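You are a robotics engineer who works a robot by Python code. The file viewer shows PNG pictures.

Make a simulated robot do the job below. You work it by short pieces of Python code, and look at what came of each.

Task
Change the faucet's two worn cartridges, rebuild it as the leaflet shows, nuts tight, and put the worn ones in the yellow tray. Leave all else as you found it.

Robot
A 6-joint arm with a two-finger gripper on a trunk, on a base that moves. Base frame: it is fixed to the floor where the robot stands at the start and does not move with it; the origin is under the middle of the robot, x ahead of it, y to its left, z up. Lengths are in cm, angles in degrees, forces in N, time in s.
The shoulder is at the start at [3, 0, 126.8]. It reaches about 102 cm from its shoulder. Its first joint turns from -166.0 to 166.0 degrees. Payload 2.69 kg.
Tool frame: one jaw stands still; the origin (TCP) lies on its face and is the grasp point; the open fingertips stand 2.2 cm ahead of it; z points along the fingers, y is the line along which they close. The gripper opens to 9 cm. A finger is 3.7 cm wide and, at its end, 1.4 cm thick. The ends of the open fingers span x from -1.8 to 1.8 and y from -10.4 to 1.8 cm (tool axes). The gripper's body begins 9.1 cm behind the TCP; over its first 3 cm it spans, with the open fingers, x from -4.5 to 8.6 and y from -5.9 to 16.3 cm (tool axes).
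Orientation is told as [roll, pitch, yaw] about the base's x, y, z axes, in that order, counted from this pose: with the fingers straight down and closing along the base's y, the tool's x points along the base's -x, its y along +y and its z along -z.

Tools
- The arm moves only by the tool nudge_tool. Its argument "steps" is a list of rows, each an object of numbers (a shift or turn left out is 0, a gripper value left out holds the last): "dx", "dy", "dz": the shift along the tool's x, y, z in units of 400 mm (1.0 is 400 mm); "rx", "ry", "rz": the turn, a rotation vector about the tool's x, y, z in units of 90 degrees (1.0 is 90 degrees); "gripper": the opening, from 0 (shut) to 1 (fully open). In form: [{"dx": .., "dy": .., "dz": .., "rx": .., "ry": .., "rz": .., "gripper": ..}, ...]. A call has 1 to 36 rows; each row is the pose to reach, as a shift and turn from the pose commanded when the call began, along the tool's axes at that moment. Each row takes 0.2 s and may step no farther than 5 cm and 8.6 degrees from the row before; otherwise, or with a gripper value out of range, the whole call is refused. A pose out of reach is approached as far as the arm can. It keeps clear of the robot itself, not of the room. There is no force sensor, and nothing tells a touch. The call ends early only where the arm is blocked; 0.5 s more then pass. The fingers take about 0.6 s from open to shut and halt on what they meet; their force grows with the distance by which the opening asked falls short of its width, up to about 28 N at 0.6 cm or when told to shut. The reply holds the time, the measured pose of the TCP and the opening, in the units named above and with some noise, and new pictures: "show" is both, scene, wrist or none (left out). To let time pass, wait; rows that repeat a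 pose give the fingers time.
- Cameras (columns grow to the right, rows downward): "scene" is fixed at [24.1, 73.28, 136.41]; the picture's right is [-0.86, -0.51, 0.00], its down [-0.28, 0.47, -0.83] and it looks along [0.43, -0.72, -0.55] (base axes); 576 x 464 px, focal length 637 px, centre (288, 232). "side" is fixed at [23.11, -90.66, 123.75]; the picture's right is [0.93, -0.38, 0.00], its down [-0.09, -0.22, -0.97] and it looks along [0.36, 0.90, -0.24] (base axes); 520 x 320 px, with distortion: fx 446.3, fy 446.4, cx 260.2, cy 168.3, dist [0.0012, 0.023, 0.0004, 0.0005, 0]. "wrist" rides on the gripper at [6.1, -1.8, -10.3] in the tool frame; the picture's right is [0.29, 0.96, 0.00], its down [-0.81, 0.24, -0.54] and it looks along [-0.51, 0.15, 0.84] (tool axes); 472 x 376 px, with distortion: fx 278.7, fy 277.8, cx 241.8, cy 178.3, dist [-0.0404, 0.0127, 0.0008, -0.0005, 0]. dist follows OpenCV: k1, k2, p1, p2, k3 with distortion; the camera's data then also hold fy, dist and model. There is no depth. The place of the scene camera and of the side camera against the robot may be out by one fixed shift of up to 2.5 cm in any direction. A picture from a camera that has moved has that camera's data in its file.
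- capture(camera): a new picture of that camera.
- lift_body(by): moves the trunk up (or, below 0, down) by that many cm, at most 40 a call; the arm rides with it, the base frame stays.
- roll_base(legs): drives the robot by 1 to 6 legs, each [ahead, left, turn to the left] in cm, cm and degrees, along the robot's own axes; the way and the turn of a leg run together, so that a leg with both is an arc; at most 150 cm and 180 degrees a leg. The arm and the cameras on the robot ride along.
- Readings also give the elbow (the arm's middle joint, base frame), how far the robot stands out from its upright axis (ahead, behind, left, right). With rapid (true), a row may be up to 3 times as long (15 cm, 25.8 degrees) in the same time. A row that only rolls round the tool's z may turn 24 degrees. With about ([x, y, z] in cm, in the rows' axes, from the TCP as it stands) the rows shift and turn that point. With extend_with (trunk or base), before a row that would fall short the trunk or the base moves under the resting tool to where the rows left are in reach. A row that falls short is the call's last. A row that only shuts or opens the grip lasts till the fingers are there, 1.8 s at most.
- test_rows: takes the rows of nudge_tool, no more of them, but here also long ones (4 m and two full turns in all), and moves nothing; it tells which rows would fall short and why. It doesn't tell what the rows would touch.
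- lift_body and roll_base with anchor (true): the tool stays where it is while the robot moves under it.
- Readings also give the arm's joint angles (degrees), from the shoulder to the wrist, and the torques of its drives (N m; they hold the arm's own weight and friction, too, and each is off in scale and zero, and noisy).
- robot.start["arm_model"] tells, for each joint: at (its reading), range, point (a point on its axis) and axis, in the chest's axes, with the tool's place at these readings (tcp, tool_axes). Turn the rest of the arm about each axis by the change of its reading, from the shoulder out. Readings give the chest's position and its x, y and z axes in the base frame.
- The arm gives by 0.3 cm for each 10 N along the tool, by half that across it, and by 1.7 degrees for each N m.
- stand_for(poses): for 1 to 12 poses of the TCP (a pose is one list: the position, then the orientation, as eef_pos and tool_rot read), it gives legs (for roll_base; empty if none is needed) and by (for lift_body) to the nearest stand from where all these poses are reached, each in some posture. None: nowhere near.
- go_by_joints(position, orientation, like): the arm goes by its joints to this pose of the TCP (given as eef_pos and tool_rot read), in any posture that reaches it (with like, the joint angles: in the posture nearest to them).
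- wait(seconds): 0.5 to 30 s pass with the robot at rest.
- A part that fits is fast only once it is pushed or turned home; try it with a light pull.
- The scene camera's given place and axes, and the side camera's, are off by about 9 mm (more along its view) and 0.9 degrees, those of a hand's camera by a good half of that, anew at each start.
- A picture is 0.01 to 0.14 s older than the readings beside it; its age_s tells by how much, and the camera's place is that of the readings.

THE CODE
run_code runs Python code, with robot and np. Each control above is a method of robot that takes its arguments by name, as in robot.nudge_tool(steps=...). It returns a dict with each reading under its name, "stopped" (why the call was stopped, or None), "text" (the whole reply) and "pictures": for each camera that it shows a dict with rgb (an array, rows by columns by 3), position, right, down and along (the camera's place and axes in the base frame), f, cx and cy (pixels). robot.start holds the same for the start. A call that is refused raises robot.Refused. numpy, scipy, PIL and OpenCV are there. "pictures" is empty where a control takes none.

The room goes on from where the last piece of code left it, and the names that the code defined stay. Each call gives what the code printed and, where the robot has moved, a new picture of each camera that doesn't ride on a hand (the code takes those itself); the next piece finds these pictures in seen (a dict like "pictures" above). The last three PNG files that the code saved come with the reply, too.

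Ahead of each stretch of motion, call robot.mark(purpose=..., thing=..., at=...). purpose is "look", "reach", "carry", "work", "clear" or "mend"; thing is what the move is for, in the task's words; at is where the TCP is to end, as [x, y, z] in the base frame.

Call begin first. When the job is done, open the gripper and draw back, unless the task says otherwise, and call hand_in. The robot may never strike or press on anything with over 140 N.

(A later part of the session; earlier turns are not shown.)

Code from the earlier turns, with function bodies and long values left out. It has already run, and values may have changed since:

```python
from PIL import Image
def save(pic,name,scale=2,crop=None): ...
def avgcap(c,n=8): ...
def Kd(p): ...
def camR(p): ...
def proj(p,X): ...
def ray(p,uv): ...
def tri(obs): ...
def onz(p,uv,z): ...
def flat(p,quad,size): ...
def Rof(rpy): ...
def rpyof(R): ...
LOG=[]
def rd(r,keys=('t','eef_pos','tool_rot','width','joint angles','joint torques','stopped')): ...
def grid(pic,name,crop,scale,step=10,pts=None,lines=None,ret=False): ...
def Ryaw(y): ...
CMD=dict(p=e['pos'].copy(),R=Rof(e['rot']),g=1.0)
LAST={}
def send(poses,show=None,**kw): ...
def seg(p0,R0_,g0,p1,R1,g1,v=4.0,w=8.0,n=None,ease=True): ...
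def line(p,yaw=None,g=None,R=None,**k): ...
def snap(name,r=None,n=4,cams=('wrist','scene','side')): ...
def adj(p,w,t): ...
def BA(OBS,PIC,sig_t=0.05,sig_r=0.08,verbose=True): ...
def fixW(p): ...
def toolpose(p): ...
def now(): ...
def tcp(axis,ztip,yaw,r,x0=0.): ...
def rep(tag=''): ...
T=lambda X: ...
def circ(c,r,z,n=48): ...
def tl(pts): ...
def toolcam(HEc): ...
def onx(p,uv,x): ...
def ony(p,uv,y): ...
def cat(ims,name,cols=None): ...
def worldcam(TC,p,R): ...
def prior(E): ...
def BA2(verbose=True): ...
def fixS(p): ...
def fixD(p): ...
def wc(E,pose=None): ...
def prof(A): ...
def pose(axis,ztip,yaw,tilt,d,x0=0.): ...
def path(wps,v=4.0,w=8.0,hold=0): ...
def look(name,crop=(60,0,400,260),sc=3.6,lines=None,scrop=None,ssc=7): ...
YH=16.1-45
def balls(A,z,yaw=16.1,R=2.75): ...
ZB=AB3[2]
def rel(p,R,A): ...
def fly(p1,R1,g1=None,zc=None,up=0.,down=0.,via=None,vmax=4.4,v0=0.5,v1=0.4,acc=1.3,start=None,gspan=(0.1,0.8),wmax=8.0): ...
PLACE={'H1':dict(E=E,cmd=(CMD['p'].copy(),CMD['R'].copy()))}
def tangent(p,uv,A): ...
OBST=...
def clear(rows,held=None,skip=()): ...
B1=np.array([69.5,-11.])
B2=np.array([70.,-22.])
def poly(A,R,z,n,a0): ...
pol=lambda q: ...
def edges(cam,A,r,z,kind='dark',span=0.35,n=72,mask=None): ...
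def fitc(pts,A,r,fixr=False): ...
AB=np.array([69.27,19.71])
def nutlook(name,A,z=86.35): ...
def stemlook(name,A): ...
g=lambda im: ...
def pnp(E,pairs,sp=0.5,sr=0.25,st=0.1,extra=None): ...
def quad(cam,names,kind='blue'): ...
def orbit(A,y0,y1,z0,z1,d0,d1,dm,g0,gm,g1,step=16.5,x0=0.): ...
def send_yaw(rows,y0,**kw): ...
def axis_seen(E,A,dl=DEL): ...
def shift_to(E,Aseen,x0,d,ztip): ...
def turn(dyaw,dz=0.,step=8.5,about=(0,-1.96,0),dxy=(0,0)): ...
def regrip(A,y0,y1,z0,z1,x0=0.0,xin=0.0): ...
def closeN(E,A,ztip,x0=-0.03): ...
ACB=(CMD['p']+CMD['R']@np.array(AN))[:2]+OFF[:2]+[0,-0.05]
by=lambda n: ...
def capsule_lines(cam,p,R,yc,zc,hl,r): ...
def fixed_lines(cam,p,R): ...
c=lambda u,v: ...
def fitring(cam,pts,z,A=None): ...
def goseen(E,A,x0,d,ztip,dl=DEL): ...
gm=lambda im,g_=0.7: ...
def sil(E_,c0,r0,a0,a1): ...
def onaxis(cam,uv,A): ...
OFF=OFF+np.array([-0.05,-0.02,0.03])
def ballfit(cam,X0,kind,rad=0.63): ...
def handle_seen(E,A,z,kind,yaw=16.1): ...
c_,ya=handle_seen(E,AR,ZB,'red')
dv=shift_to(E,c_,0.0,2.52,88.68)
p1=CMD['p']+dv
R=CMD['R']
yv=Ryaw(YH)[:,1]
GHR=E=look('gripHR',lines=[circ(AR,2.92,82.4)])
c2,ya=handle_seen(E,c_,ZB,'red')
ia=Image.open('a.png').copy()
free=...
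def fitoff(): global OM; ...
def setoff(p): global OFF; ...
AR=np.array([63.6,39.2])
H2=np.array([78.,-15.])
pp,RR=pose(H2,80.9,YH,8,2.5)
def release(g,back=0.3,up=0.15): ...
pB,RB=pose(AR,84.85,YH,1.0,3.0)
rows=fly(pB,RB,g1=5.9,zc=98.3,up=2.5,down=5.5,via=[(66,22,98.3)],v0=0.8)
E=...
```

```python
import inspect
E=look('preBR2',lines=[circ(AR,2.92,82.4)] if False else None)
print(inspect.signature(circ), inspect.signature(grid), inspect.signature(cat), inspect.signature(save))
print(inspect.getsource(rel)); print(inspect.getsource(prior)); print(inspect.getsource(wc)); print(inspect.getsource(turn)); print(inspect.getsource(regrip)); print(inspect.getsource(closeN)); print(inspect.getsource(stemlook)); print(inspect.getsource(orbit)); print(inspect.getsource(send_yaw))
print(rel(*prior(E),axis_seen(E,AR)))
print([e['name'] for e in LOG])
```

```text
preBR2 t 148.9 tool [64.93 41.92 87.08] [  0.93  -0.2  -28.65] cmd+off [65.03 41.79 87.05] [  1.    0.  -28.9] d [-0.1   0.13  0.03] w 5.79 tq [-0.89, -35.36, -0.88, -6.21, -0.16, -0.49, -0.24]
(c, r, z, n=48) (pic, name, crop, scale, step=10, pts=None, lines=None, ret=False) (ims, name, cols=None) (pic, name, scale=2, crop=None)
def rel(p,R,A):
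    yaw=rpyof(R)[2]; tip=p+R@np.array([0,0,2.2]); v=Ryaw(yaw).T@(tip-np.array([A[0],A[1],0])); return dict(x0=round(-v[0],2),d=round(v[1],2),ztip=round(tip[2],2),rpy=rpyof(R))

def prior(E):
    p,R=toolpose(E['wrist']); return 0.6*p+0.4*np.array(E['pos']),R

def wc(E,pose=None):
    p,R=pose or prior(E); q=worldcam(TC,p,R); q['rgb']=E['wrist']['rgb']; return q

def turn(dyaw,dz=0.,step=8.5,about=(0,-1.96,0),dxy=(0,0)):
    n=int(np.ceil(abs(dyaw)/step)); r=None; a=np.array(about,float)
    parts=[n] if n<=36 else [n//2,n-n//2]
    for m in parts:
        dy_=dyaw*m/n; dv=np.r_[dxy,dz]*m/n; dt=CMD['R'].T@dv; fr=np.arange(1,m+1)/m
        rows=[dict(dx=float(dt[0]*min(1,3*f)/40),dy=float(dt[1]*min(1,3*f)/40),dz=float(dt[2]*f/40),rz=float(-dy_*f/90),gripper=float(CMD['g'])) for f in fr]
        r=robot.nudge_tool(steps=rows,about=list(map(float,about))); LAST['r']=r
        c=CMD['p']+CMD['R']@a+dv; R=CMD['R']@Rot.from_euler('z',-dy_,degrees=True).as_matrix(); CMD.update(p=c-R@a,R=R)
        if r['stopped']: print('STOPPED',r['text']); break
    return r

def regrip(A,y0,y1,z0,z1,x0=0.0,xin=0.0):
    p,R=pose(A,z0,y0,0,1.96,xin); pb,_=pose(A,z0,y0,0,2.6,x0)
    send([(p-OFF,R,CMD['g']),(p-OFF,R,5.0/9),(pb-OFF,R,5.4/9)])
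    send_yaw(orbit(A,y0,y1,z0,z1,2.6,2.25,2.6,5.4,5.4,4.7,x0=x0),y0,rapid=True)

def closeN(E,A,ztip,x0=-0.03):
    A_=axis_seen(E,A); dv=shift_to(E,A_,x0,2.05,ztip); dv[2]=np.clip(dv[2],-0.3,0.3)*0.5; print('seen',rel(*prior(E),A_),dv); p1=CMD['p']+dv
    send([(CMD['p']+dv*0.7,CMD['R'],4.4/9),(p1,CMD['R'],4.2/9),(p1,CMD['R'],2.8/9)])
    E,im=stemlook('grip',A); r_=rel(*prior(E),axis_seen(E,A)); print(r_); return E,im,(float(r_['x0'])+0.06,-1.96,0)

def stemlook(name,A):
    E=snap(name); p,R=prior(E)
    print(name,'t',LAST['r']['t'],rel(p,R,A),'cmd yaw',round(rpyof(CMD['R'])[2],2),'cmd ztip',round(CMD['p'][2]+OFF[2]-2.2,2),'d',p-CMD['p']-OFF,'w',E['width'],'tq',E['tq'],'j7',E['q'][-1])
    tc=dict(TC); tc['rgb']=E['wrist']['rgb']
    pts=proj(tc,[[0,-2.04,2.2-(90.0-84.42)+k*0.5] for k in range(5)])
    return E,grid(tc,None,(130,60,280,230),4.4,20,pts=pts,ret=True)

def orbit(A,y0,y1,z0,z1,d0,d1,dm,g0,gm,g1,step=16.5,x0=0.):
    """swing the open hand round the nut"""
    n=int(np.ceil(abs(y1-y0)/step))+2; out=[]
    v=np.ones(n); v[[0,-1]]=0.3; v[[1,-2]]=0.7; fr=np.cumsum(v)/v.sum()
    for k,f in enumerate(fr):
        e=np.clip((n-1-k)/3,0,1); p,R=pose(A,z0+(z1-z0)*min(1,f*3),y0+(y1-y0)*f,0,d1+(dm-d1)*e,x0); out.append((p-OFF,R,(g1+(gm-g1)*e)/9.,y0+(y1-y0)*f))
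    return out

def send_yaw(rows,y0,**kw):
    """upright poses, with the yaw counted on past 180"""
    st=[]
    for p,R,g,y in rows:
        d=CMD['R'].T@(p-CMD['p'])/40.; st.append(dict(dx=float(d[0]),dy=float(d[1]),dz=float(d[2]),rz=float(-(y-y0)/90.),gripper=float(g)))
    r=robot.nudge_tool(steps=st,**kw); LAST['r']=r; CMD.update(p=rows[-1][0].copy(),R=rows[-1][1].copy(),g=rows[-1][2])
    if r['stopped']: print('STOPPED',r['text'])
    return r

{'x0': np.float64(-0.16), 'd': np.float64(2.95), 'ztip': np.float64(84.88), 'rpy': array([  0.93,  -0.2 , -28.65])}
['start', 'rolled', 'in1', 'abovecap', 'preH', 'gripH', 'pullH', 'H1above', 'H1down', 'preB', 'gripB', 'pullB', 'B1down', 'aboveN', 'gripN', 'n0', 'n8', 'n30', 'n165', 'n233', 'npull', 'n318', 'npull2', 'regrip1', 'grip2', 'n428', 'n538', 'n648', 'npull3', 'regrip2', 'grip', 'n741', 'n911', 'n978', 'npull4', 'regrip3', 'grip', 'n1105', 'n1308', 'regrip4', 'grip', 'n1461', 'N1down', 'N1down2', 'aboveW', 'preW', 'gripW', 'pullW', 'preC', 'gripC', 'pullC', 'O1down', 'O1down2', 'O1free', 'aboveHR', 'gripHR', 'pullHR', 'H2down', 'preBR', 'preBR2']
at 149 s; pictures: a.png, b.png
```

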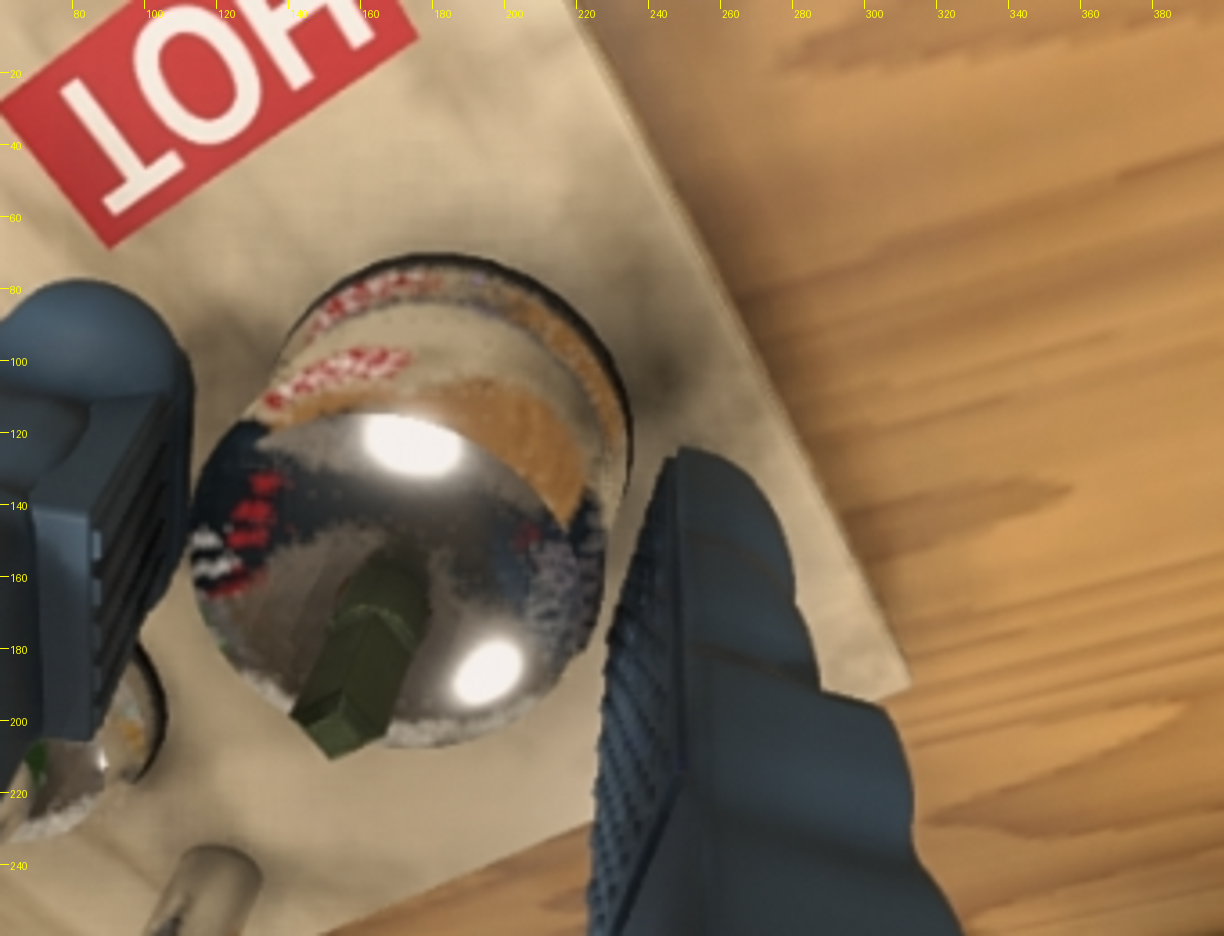

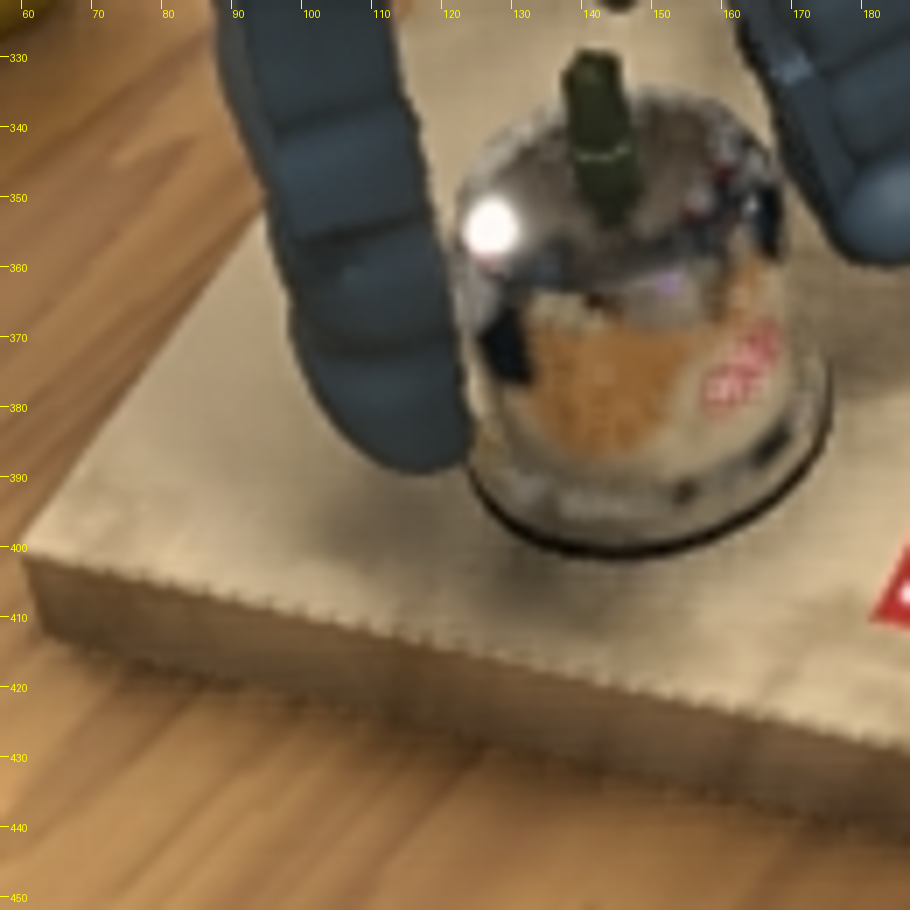

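```python
for nm in ('preB','gripB','pullB'):
    e=by(nm); print(nm, rel(*prior(e),axis_seen(e,AB)), e['width'], e['cmd'][0])
robot.mark(purpose='reach',thing='hot bell',at=[64.8,41.5,87.1])
p1=goseen(E,AR,-0.12,2.57,84.9); R=CMD['R']; p0=CMD['p'].copy()
send([(p0+(p1-p0)*0.6,R,5.5/9),(p1,R,5.3/9),(p1,R,3.6/9),(p1,R,3.6/9)])
E=look('gripBR'); print(rel(*prior(E),axis_seen(E,AR)))
```

```text
preB {'x0': np.float64(-0.13), 'd': np.float64(2.98), 'ztip': np.float64(84.85), 'rpy': array([  0.84,   0.04, -28.82])} 5.83 [70.85 22.19 87.07]
gripB {'x0': np.float64(-0.16), 'd': np.float64(2.57), 'ztip': np.float64(84.92), 'rpy': array([  0.93,  -0.04, -28.69])} 5.06 [70.61 21.84 87.12]
pullB {'x0': np.float64(-0.14), 'd': np.float64(2.58), 'ztip': np.float64(85.81), 'rpy': array([  1.08,  -0.12, -28.84])} 5.06 [70.61 21.84 88.02]
seen {'x0': np.float64(-0.16), 'd': np.float64(2.95), 'ztip': np.float64(84.88), 'rpy': array([  0.93,  -0.2 , -28.65])} move [-0.15 -0.35  0.02]
gripBR t 150.2 tool [64.81 41.47 87.08] [  0.9   -0.17 -28.75] cmd+off [64.88 41.44 87.07] [  1.    0.  -28.9] d [-0.07  0.03  0.01] w 5.08 tq [-1.02, -35.43, -0.32, -6.53, -0.06, -0.43, -0.21]
{'x0': np.float64(-0.11), 'd': np.float64(2.58), 'ztip': np.float64(84.88), 'rpy': array([  0.9 ,  -0.17, -28.75])}
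at 150 s; pictures: scene, side, a.png, b.png
```

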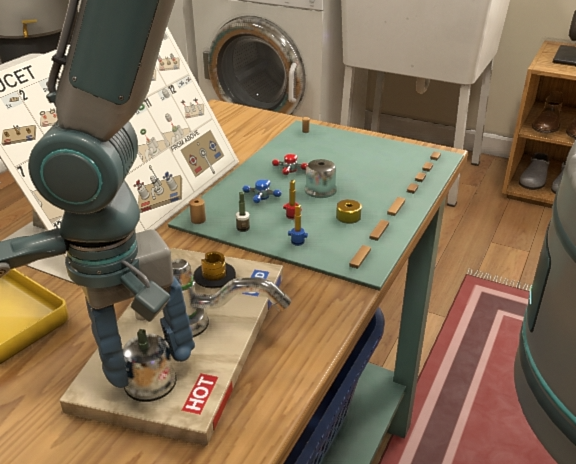

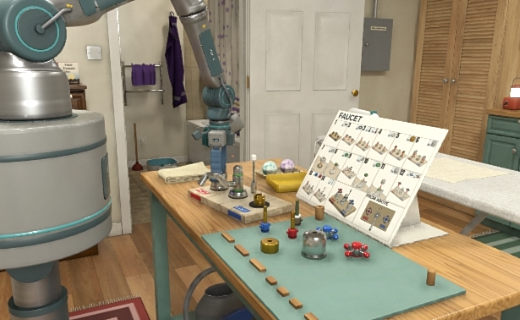

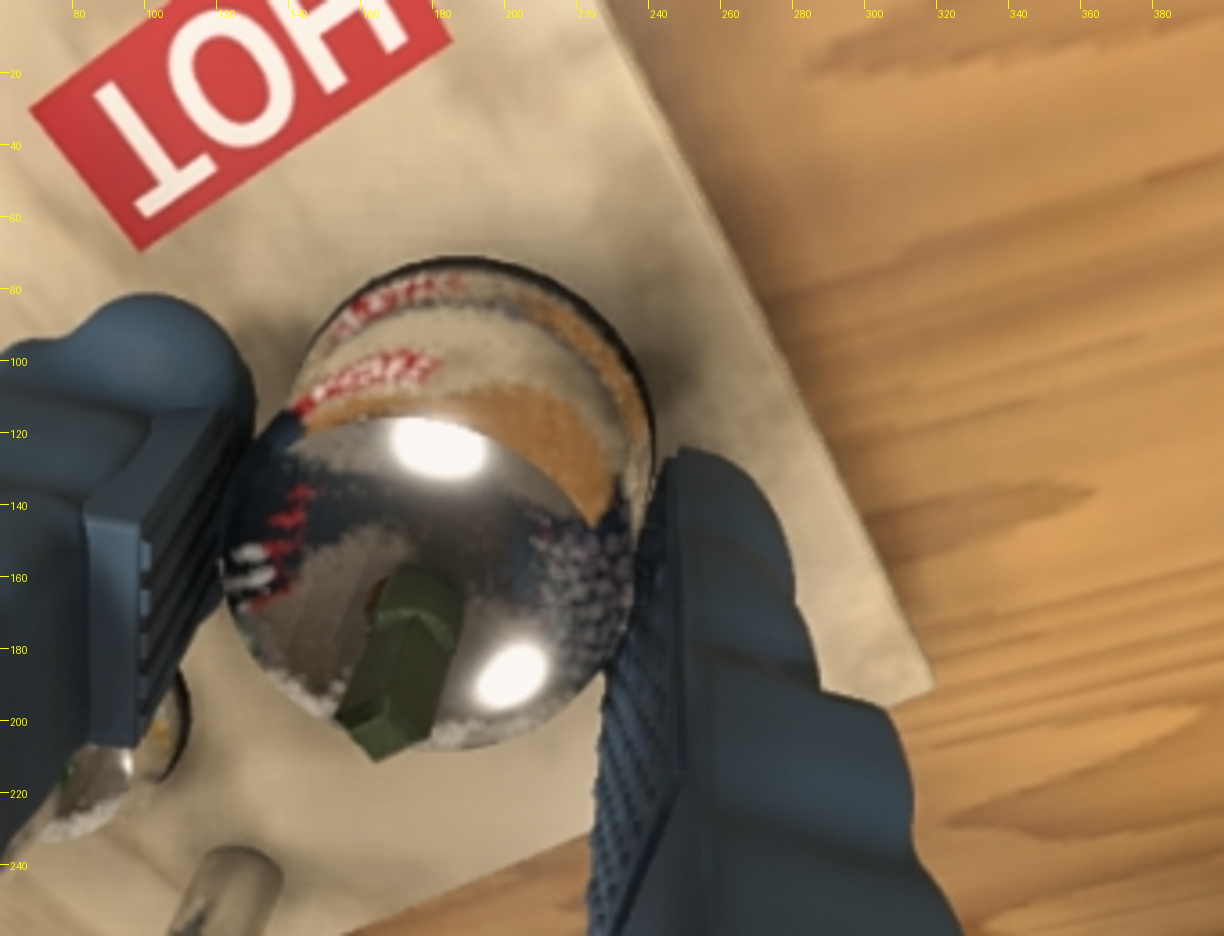

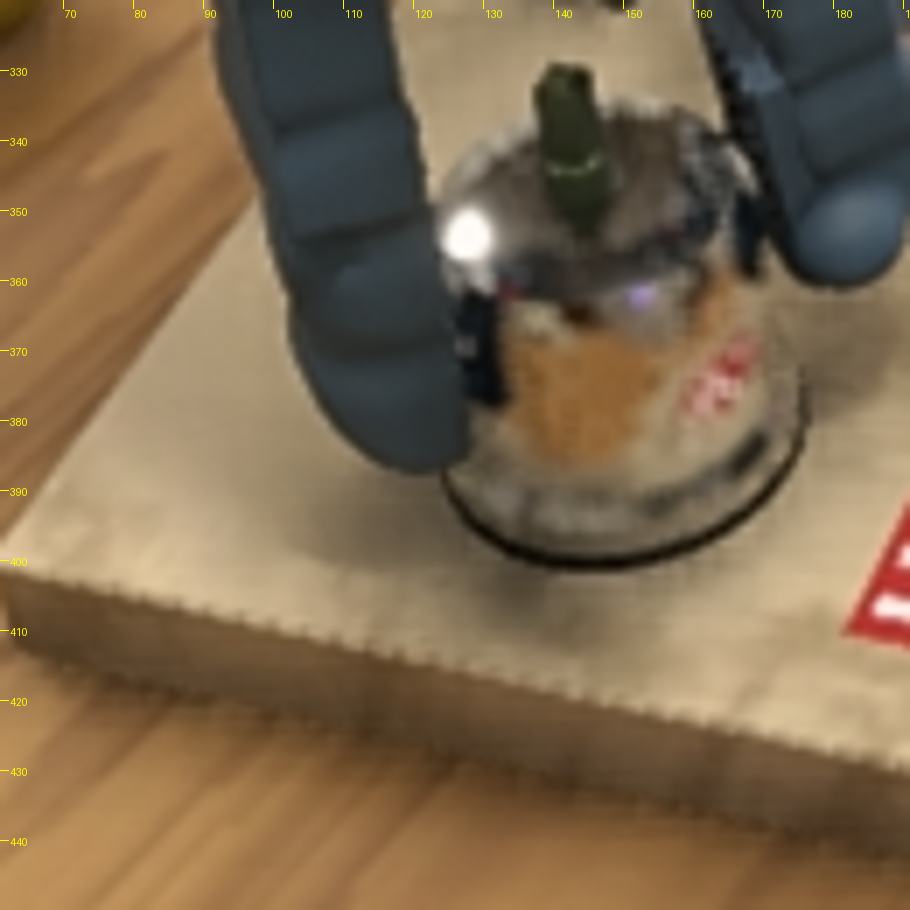

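```python
print({k:(v if k!='E' else v['name']) for k,v in PLACE['B1'].items()} if isinstance(PLACE['B1'],dict) else PLACE['B1'][1:])
e=by('B1down'); print(rel(*prior(e),B1), e['cmd'][0])
setoff(B2); p,R=pose(B2,83.05,YH,1,2.55,-0.11)
rows=fly(p,R,zc=98.4,up=7.8,down=3.5,v0=0.35,v1=0.3)
clear(rows,held=((0,-2.53,4.6),2.8),skip=('bellR','stemR'))
for r_ in rows: print(np.round(r_[0],2))
```

```text
{'E': 'B1down', 'cmd': (array([70.84, -8.89, 85.16]), array([[-0.88,  0.48,  0.01],
       [ 0.48,  0.88,  0.02],
       [-0.  ,  0.02, -1.  ]])), 'xy': array([ 69.52, -11.21])}
{'x0': np.float64(0.12), 'd': np.float64(2.38), 'ztip': np.float64(83.14), 'rpy': array([  1.04,  -0.03, -28.85])} [70.84 -8.89 85.31]
rows 26 gaps {'col': 2.0, 'knob': 3.0, 'sp2': 2.3, 'H2': 2.5}
[64.98 41.27 87.71]
[64.98 41.27 88.59]
[64.98 41.27 89.78]
[64.98 41.27 91.29]
[64.98 41.27 93.12]
[64.99 41.17 95.61]
[65.34 37.7  97.84]
[65.79 33.4  98.21]
[66.23 29.09 98.21]
[66.67 24.77 98.21]
[67.12 20.45 98.21]
[67.56 16.13 98.21]
[68.01 11.81 98.21]
[68.45  7.49 98.21]
[68.89  3.18 98.21]
[69.34 -1.14 98.21]
[69.78 -5.46 98.21]
[70.22 -9.78 98.13]
[ 70.66 -14.    97.29]
[ 71.03 -17.6   94.97]
[ 71.21 -19.4   91.39]
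[ 71.25 -19.71  88.47]
[ 71.25 -19.71  87.15]
[ 71.25 -19.71  86.14]
[ 71.25 -19.71  85.44]
[ 71.25 -19.71  85.06]
at 150 s; pictures: none, as the robot has not moved
```

```python
p,R=pose(B2,83.0,YH,1,2.55,-0.11)
rows=fly(p,R,zc=98.4,up=7.8,down=3.5,v0=0.35,v1=0.3)
robot.mark(purpose='carry',thing='hot bell',at=list(map(float,p)))
send(rows)
E=look('B2down',lines=[circ(B2,2.75,80.75)]); print(rel(*prior(E),B2))
```

```text
B2down t 156.5 tool [ 71.06 -19.61  85.22] [  0.97  -0.07 -28.64] cmd+off [ 71.12 -19.75  85.2 ] [  1.    0.  -28.9] d [-0.06  0.14  0.02] w 5.08 tq [-0.17, -39.13, -0.23, -8.0, 0.04, -0.35, -0.21]
{'x0': np.float64(-0.22), 'd': np.float64(2.64), 'ztip': np.float64(83.02), 'rpy': array([  0.97,  -0.07, -28.64])}
at 156 s; pictures: scene, side, a.png, b.png
```

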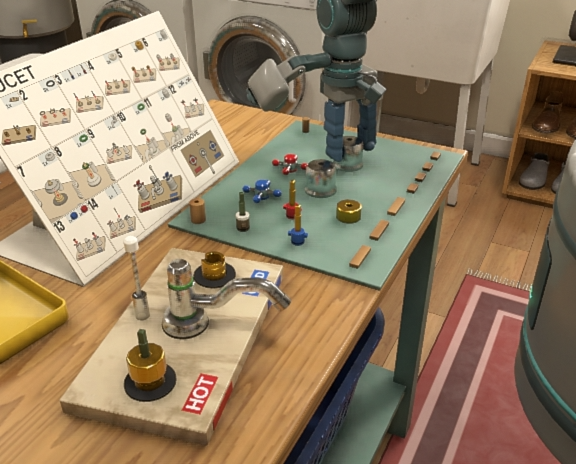

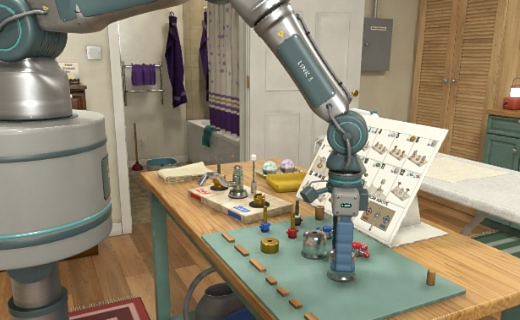

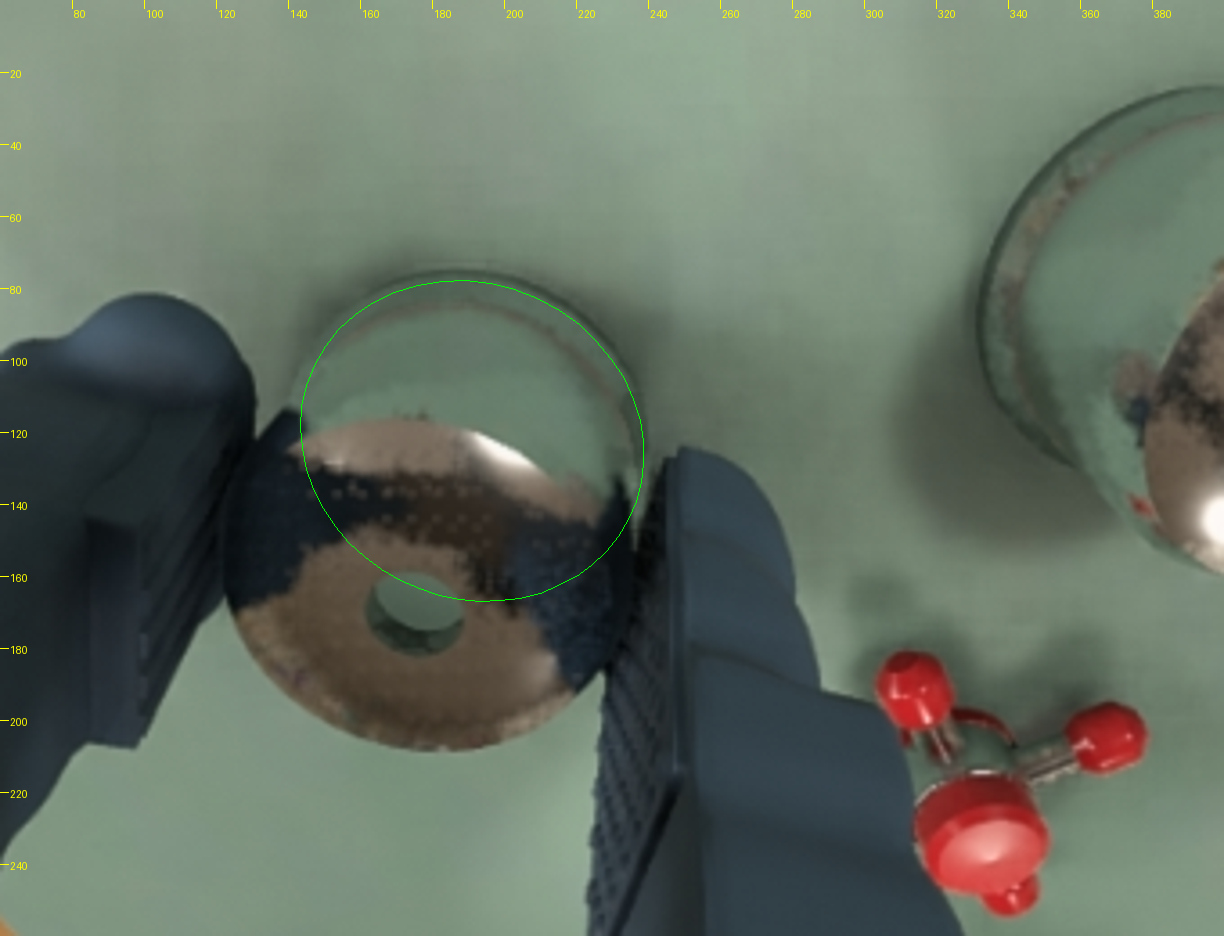

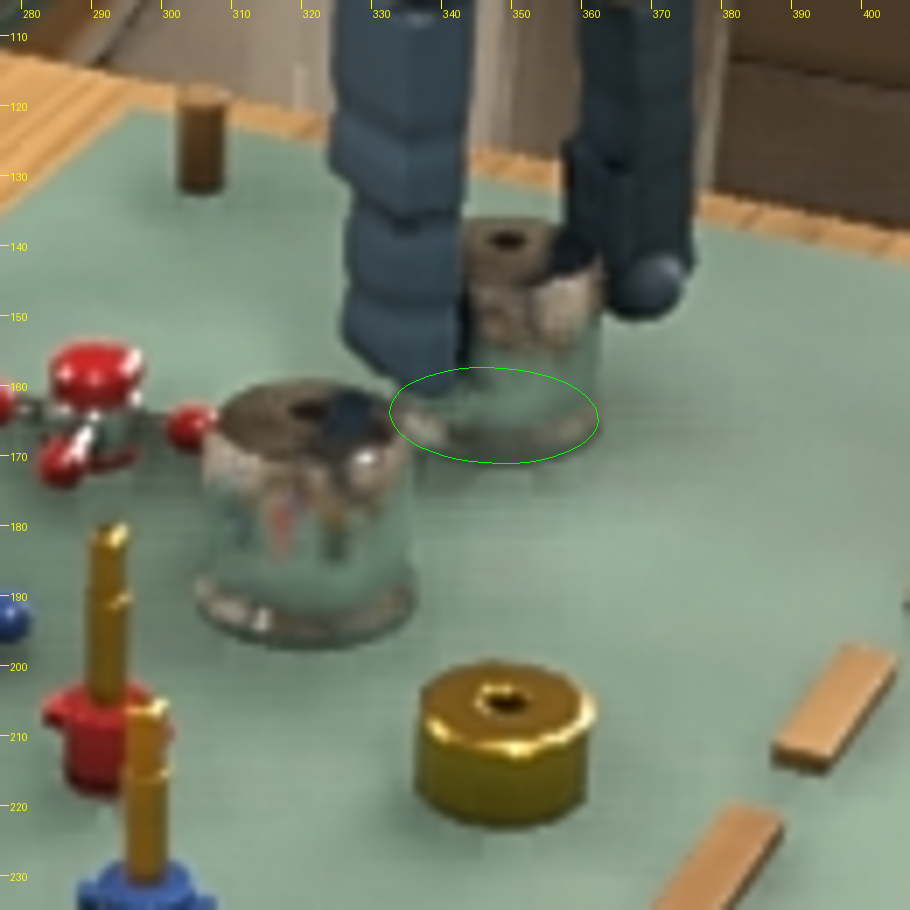

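```python
s=fixS(avgcap('scene',12))
c=proj(s,[AR[0],AR[1],85.3])[0]; print(c)
cr=(int(c[0])-35,int(c[1])-45,int(c[0])+35,int(c[1])+45)
grid(s,'a.png',cr,12,10)
grid(s,'b.png',cr,12,10,lines=[proj(s,circ(AR,2.92,82.4)),proj(s,circ(AR,2.05,86.5)),proj(s,circ(AR,2.05,84.25))])
d=fixD(avgcap('side',8)); c=proj(d,[B2[0],B2[1],82])[0]; grid(d,'c.png',(int(c[0])-45,int(c[1])-35,int(c[0])+35,int(c[1])+25),12,10)
```

```text
[146.63 363.38]
at 156 s; pictures: a.png, b.png, c.png
```

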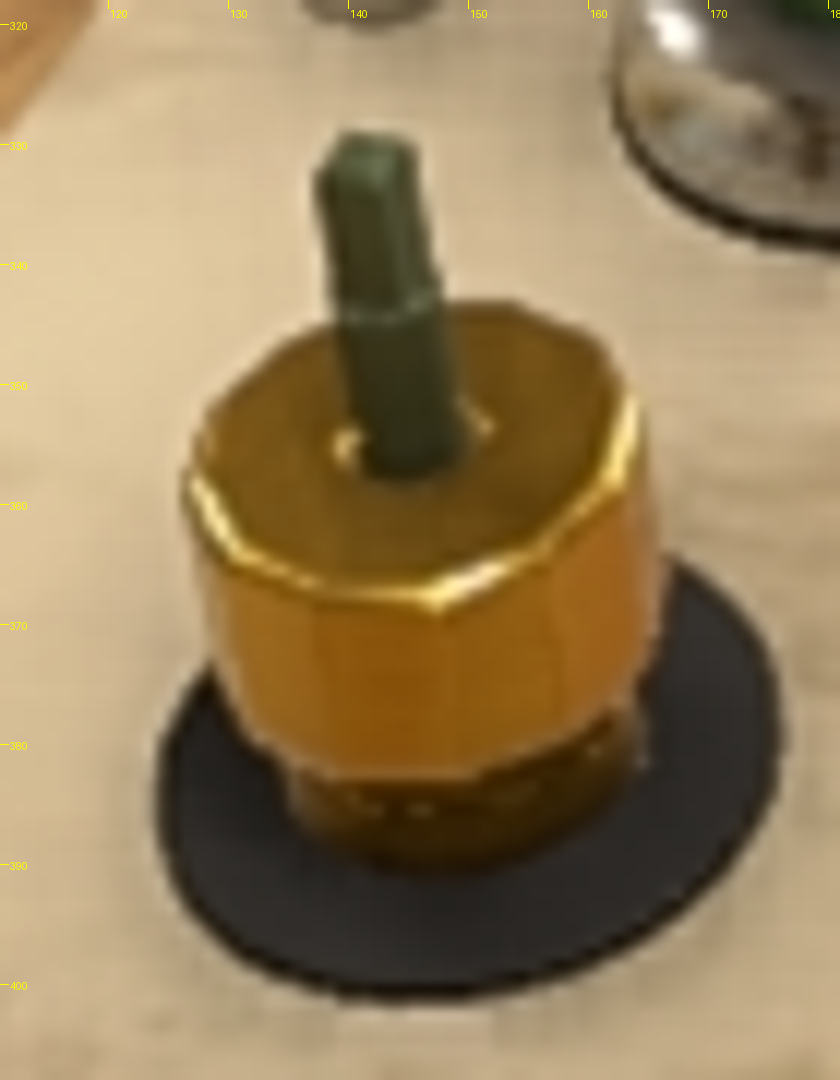

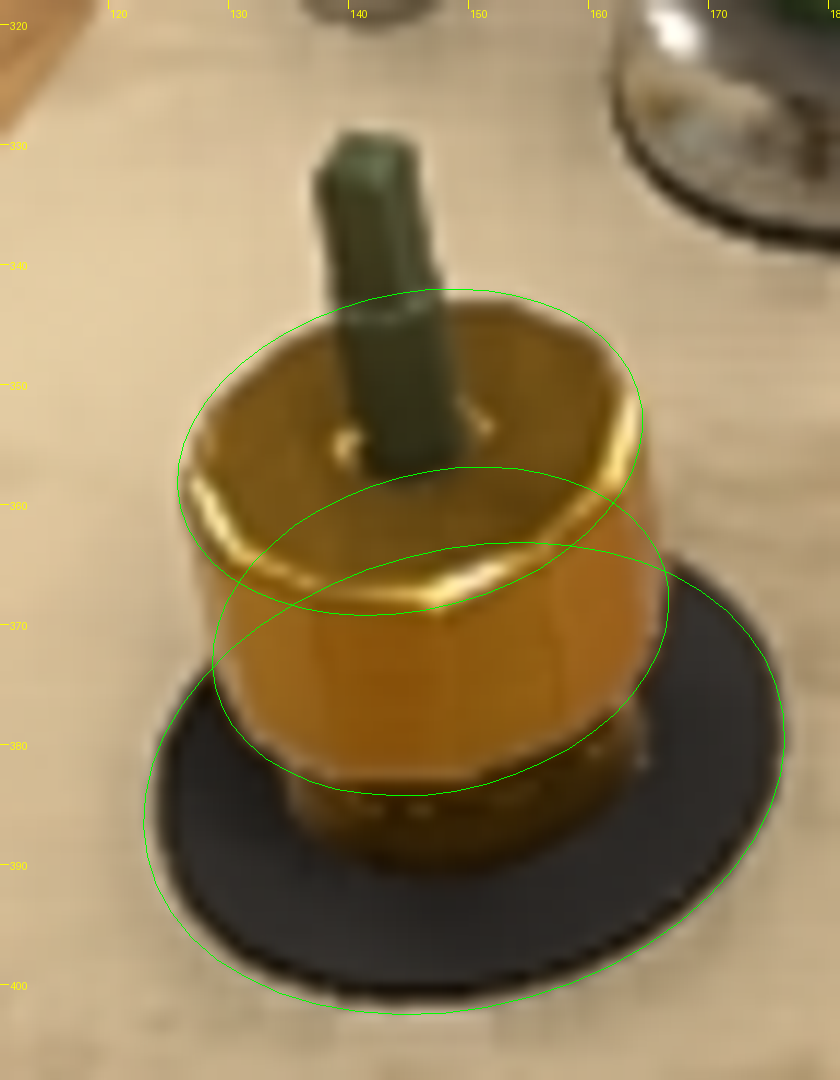

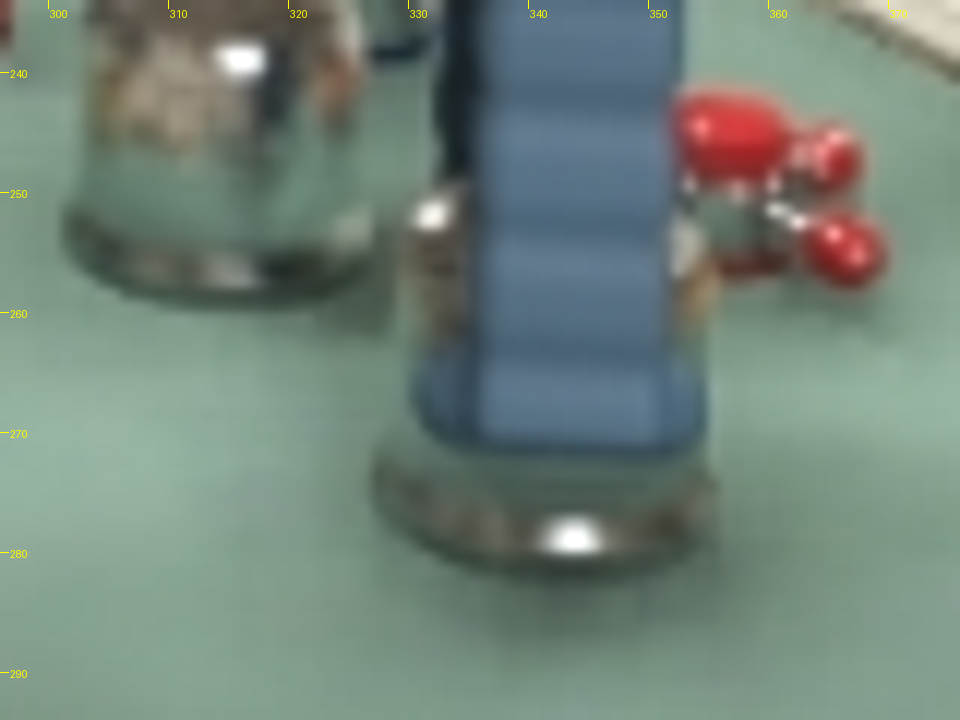

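```python
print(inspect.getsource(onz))
pts=np.array([(435,598),(312,588),(235,555),(190,478),(540,550),(615,478),(603,340),(515,302),(210,415)])/12+[cr[0],cr[1]]
W=np.array([onz(s,q,86.45) for q in pts]); print(W)
f=fitc(W[:,:2],AR,2.0,False); print(f)
ang=np.degrees(np.arctan2(W[:,1]-f[0][1],W[:,0]-f[0][0])); print(ang, ang%30)
for nm in ('aboveN','gripN','n0','n8','n30','n165','n233','n318','npull2','regrip1','grip2','n648','regrip2','n978','n1308','n1461'):
    e=by(nm); print(nm, np.round(e['cmd'][0],2), rpyof(e['cmd'][1]), e['q'], e['tq'])
```

```text
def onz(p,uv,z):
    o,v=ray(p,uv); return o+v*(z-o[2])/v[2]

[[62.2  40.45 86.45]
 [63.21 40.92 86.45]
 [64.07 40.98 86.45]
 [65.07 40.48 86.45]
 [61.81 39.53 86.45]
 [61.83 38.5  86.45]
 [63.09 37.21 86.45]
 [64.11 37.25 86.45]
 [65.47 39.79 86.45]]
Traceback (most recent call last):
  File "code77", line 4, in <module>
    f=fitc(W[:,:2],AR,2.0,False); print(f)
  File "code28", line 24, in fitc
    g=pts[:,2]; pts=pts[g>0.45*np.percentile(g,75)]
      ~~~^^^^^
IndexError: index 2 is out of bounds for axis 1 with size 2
at 156 s; pictures: none, as the robot has not moved
```

```python
from scipy.optimize import least_squares
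f=least_squares(lambda x:np.hypot(W[:,0]-x[0],W[:,1]-x[1])-x[2],[AR[0],AR[1],2.0]).x; print(f)
ang=np.degrees(np.arctan2(W[:,1]-f[1],W[:,0]-f[0])); print(ang, ang%30)
for nm in ('aboveN','gripN','n0','n8','n30','n165','n233','npull','n318','npull2','regrip1','grip2','n648','regrip2','n978','n1308','regrip4','n1461'):
    e=by(nm); print(nm, rel(*prior(e),ACB), 'cmd',np.round(e['cmd'][0],2), rpyof(e['cmd'][1])[2].round(1), 'w',e['width'], e['q'][-1], e['tq'])
print(LAST['r']['joint angles'])
```

```text
[63.67 39.09  1.94]
[ 137.09  104.05   78.04   44.57  166.81 -162.16 -107.14  -76.68   21.13] [17.09 14.05 18.04 14.57 16.81 17.84 12.86 13.32 21.13]
aboveN {'x0': np.float64(0.09), 'd': np.float64(2.47), 'ztip': np.float64(88.33), 'rpy': array([   0.25,   -0.08, -145.94])} cmd [70.79 17.56 90.52] -146.0 w 4.85 150.2 [-0.86, -34.14, 0.15, -6.2, -0.05, -0.36, -0.31]
gripN {'x0': np.float64(0.11), 'd': np.float64(1.97), 'ztip': np.float64(84.42), 'rpy': array([   0.07,   -0.18, -148.27])} cmd [70.43 17.9  86.59] -148.5 w 3.92 152.7 [0.42, -35.8, -0.45, -6.34, -0.22, -0.3, -0.14]
n0 {'x0': np.float64(0.11), 'd': np.float64(1.97), 'ztip': np.float64(84.42), 'rpy': array([   0.07,   -0.18, -148.27])} cmd [70.43 17.9  86.59] -148.5 w 3.92 152.7 [0.42, -35.8, -0.45, -6.34, -0.22, -0.3, -0.14]
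n8 {'x0': np.float64(0.15), 'd': np.float64(1.81), 'ztip': np.float64(84.3), 'rpy': array([  -0.04,   -0.03, -140.56])} cmd [70.66 18.06 86.59] -140.5 w 3.92 144.8 [0.87, -35.87, -0.47, -5.78, -0.34, -0.64, -0.23]
n30 {'x0': np.float64(0.1), 'd': np.float64(2.04), 'ztip': np.float64(84.37), 'rpy': array([  -0.04,   -0.13, -118.43])} cmd [71.15 18.66 86.6 ] -118.5 w 3.92 123.4 [-0.24, -36.24, -0.03, -6.61, -0.03, -0.48, -0.14]
n165 {'x0': np.float64(0.2), 'd': np.float64(1.96), 'ztip': np.float64(84.42), 'rpy': array([-0.18, -0.55, 17.18])} cmd [68.79 21.57 86.8 ] 16.5 w 3.92 -9.0 [0.33, -36.53, -0.73, -2.95, -0.08, 0.98, -0.19]
n233 {'x0': np.float64(0.05), 'd': np.float64(1.9), 'ztip': np.float64(84.44), 'rpy': array([-0.22,  0.  , 84.95])} cmd [67.35 19.82 86.8 ] 84.5 w 3.92 -78.7 [1.3, -33.92, -0.03, -2.74, -0.33, 0.71, -0.1]
npull {'x0': np.float64(0.17), 'd': np.float64(1.93), 'ztip': np.float64(84.49), 'rpy': array([ 0.16, -0.23, 84.98])} cmd [67.55 19.9  87.35] 84.5 w 3.92 -79.2 [0.42, -45.21, -0.16, -6.84, -0.1, 0.03, -0.13]
n318 {'x0': np.float64(0.09), 'd': np.float64(1.98), 'ztip': np.float64(84.63), 'rpy': array([ -0.04,  -0.21, 169.67])} cmd [69.08 17.59 86.98] 169.5 w 3.92 -166.0 [1.7, -38.1, -0.34, -6.7, -0.47, -0.61, -0.17]
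npull2 {'x0': np.float64(0.09), 'd': np.float64(1.99), 'ztip': np.float64(84.63), 'rpy': array([  0.07,  -0.15, 169.48])} cmd [69.08 17.67 87.33] 169.5 w 3.92 -165.3 [1.48, -42.67, -0.1, -7.44, -0.28, -0.41, -0.19]
regrip1 {'x0': np.float64(-0.22), 'd': np.float64(2.34), 'ztip': np.float64(84.59), 'rpy': array([   0.13,    0.06, -160.72])} cmd [70.31 17.46 86.69] -160.5 w 4.67 164.2 [-0.96, -33.87, -0.35, -5.82, -0.13, -0.32, -0.3]
grip2 {'x0': np.float64(-0.04), 'd': np.float64(1.96), 'ztip': np.float64(84.36), 'rpy': array([  -0.02,   -0.07, -160.55])} cmd [70.06 17.74 86.65] -160.5 w 3.92 164.6 [-0.03, -35.65, -0.81, -5.36, -0.2, -0.37, -0.2]
n648 {'x0': np.float64(-0.02), 'd': np.float64(1.96), 'ztip': np.float64(84.61), 'rpy': array([ -0.02,   0.08, 169.73])} cmd [69.   17.68 87.  ] 169.5 w 3.92 -165.8 [-0.33, -37.93, -0.52, -4.77, -0.08, 0.24, -0.24]
regrip2 {'x0': np.float64(-0.16), 'd': np.float64(2.38), 'ztip': np.float64(84.65), 'rpy': array([   0.07,    0.1 , -160.48])} cmd [70.29 17.51 86.86] -160.5 w 4.72 164.1 [-0.61, -34.3, -0.83, -5.76, -0.16, -0.26, -0.26]
n978 {'x0': np.float64(-0.04), 'd': np.float64(1.95), 'ztip': np.float64(84.9), 'rpy': array([  0.07,  -0.16, 169.75])} cmd [69.04 17.72 87.36] 169.5 w 3.92 -166.0 [-0.15, -36.15, -0.74, -4.38, -0.22, 0.57, -0.27]
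n1308 {'x0': np.float64(-0.03), 'd': np.float64(1.92), 'ztip': np.float64(85.0), 'rpy': array([  0.11,  -0.08, 169.55])} cmd [69.13 17.8  87.55] 169.5 w 3.88 -165.2 [-2.15, -40.05, 0.3, -6.89, 0.02, -0.03, -0.2]
regrip4 {'x0': np.float64(-0.06), 'd': np.float64(2.22), 'ztip': np.float64(84.79), 'rpy': array([   0.17,    0.3 , -160.85])} cmd [70.23 17.56 87.19] -160.5 w 4.68 164.5 [-0.33, -34.18, -0.34, -5.8, -0.19, -0.24, -0.26]
n1461 {'x0': np.float64(0.05), 'd': np.float64(1.91), 'ztip': np.float64(85.54), 'rpy': array([-0.09, -0.26, -7.15])} cmd [69.71 21.58 87.68] -7.5 w 3.91 15.6 [-0.67, -34.78, -0.74, -6.2, -0.16, -0.39, -0.16]
[31.7, 69.9, 0.0, 74.5, 1.7, 35.4, -4.5]
at 156 s; pictures: none, as the robot has not moved
```

```python
PLACE['B2']=dict(E=E,cmd=(CMD['p'].copy(),CMD['R'].copy()),xy=np.array(B2)+[0.1,-0.1])
OBST['B2']=(B2[0],B2[1],2.8,85.9); OBST.pop('bellR'); OBST['nutR']=(AR[0],AR[1],2.1,86.5)
As=[axis_seen(by(n),AR) for n in ('preBR','preBR2','gripBR')]; print(As); ACR=np.mean(As,0); print(ACR, 'cold', [axis_seen(by(n),AB) for n in ('preB','gripB','aboveN','gripN','grip2')])
rows=release(5.9,0.35,0.15)
setoff(ACR); p,R=pose(ACR,84.45,-118.8,0,2.45,0)
rows+=fly(p,R,g1=4.95,zc=98.0,up=3.4,down=6.0,start=rows[-1],v1=0.35,gspan=(0.3,0.8))
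clear(rows,skip=('B2','nutR','stemR'))
for r_ in rows: print(np.round(r_[0],2),rpyof(r_[1]),round(r_[2]*9,2))
```

```text
[array([63.68, 39.29]), array([63.68, 39.29]), array([63.69, 39.18])]
[63.68 39.25] cold [array([69.42, 19.62]), array([69.33, 19.71]), array([69.3 , 19.77]), array([69.34, 19.85]), array([69.43, 19.89])]
rows 26 gaps {'col': 2.6, 'knob': 1.8, 'B1': 2.6, 'H2': 2.1}
[ 71.25 -19.71  85.01] [  1.    0.  -28.9] 5.9
[ 71.41 -19.4   85.16] [  1.    0.  -28.9] 5.9
[ 71.41 -19.4   85.85] [  1.    0.  -28.9] 5.9
[ 71.41 -19.4   86.85] [  1.    0.  -28.9] 5.9
[ 71.41 -19.4   88.17] [  1.    0.  -28.9] 5.9
[ 71.39 -19.15  91.12] [  0.98   0.02 -31.19] 5.9
[ 71.21 -17.28  94.89] [  0.94   0.06 -35.63] 5.9
[ 70.87 -13.67  97.17] [  0.89   0.09 -40.87] 5.9
[70.46 -9.46 98.  ] [  0.82   0.13 -46.73] 5.9
[70.05 -5.15 98.08] [  0.75   0.16 -53.08] 5.9
[69.64 -0.85 98.08] [  0.67   0.19 -59.81] 5.82
[69.22  3.46 98.08] [  0.59   0.2  -66.78] 5.67
[68.81  7.77 98.08] [  0.5    0.21 -73.88] 5.52
[68.4  12.07 98.08] [  0.41   0.2  -80.98] 5.37
[67.99 16.38 98.08] [  0.33   0.19 -87.95] 5.22
[67.57 20.69 98.08] [  0.25   0.16 -94.67] 5.08
[67.16 24.99 98.08] [   0.18    0.13 -101.03] 4.95
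[66.75 29.3  97.95] [   0.11    0.09 -106.88] 4.95
[66.34 33.54 97.24] [   0.06    0.05 -112.12] 4.95
[65.99 37.16 95.07] [   0.02    0.02 -116.59] 4.95
[65.92 37.9  92.08] [   0.     0.  -118.8] 4.95
[65.92 37.9  90.38] [   0.     0.  -118.8] 4.95
[65.92 37.9  89.  ] [   0.     0.  -118.8] 4.95
[65.92 37.9  87.93] [   0.     0.  -118.8] 4.95
[65.92 37.9  87.17] [   0.     0.  -118.8] 4.95
[65.92 37.9  86.73] [   0.     0.  -118.8] 4.95
at 156 s; pictures: none, as the robot has not moved
```

```python
robot.mark(purpose='clear',thing='hot bell',at=list(map(float,rows[4][0]+OFF)))
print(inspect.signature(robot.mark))
send(rows[:2])
robot.mark(purpose='reach',thing='hot nut',at=list(map(float,p)))
send(rows[2:])
E=look('preNR',lines=[poly(ACR,2.07,86.5,12,16),circ(ACR,2.92,82.4)]); print(rel(*prior(E),axis_seen(E,ACR)),E['q'])
```

```text
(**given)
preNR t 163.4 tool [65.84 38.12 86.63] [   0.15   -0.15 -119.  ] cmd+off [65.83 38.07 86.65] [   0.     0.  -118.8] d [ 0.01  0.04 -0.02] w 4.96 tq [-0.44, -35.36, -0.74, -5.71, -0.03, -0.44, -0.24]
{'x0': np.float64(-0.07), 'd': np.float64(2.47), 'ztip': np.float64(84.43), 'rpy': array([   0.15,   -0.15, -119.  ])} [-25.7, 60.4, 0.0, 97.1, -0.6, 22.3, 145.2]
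at 163 s; pictures: scene, side, a.png, b.png
```

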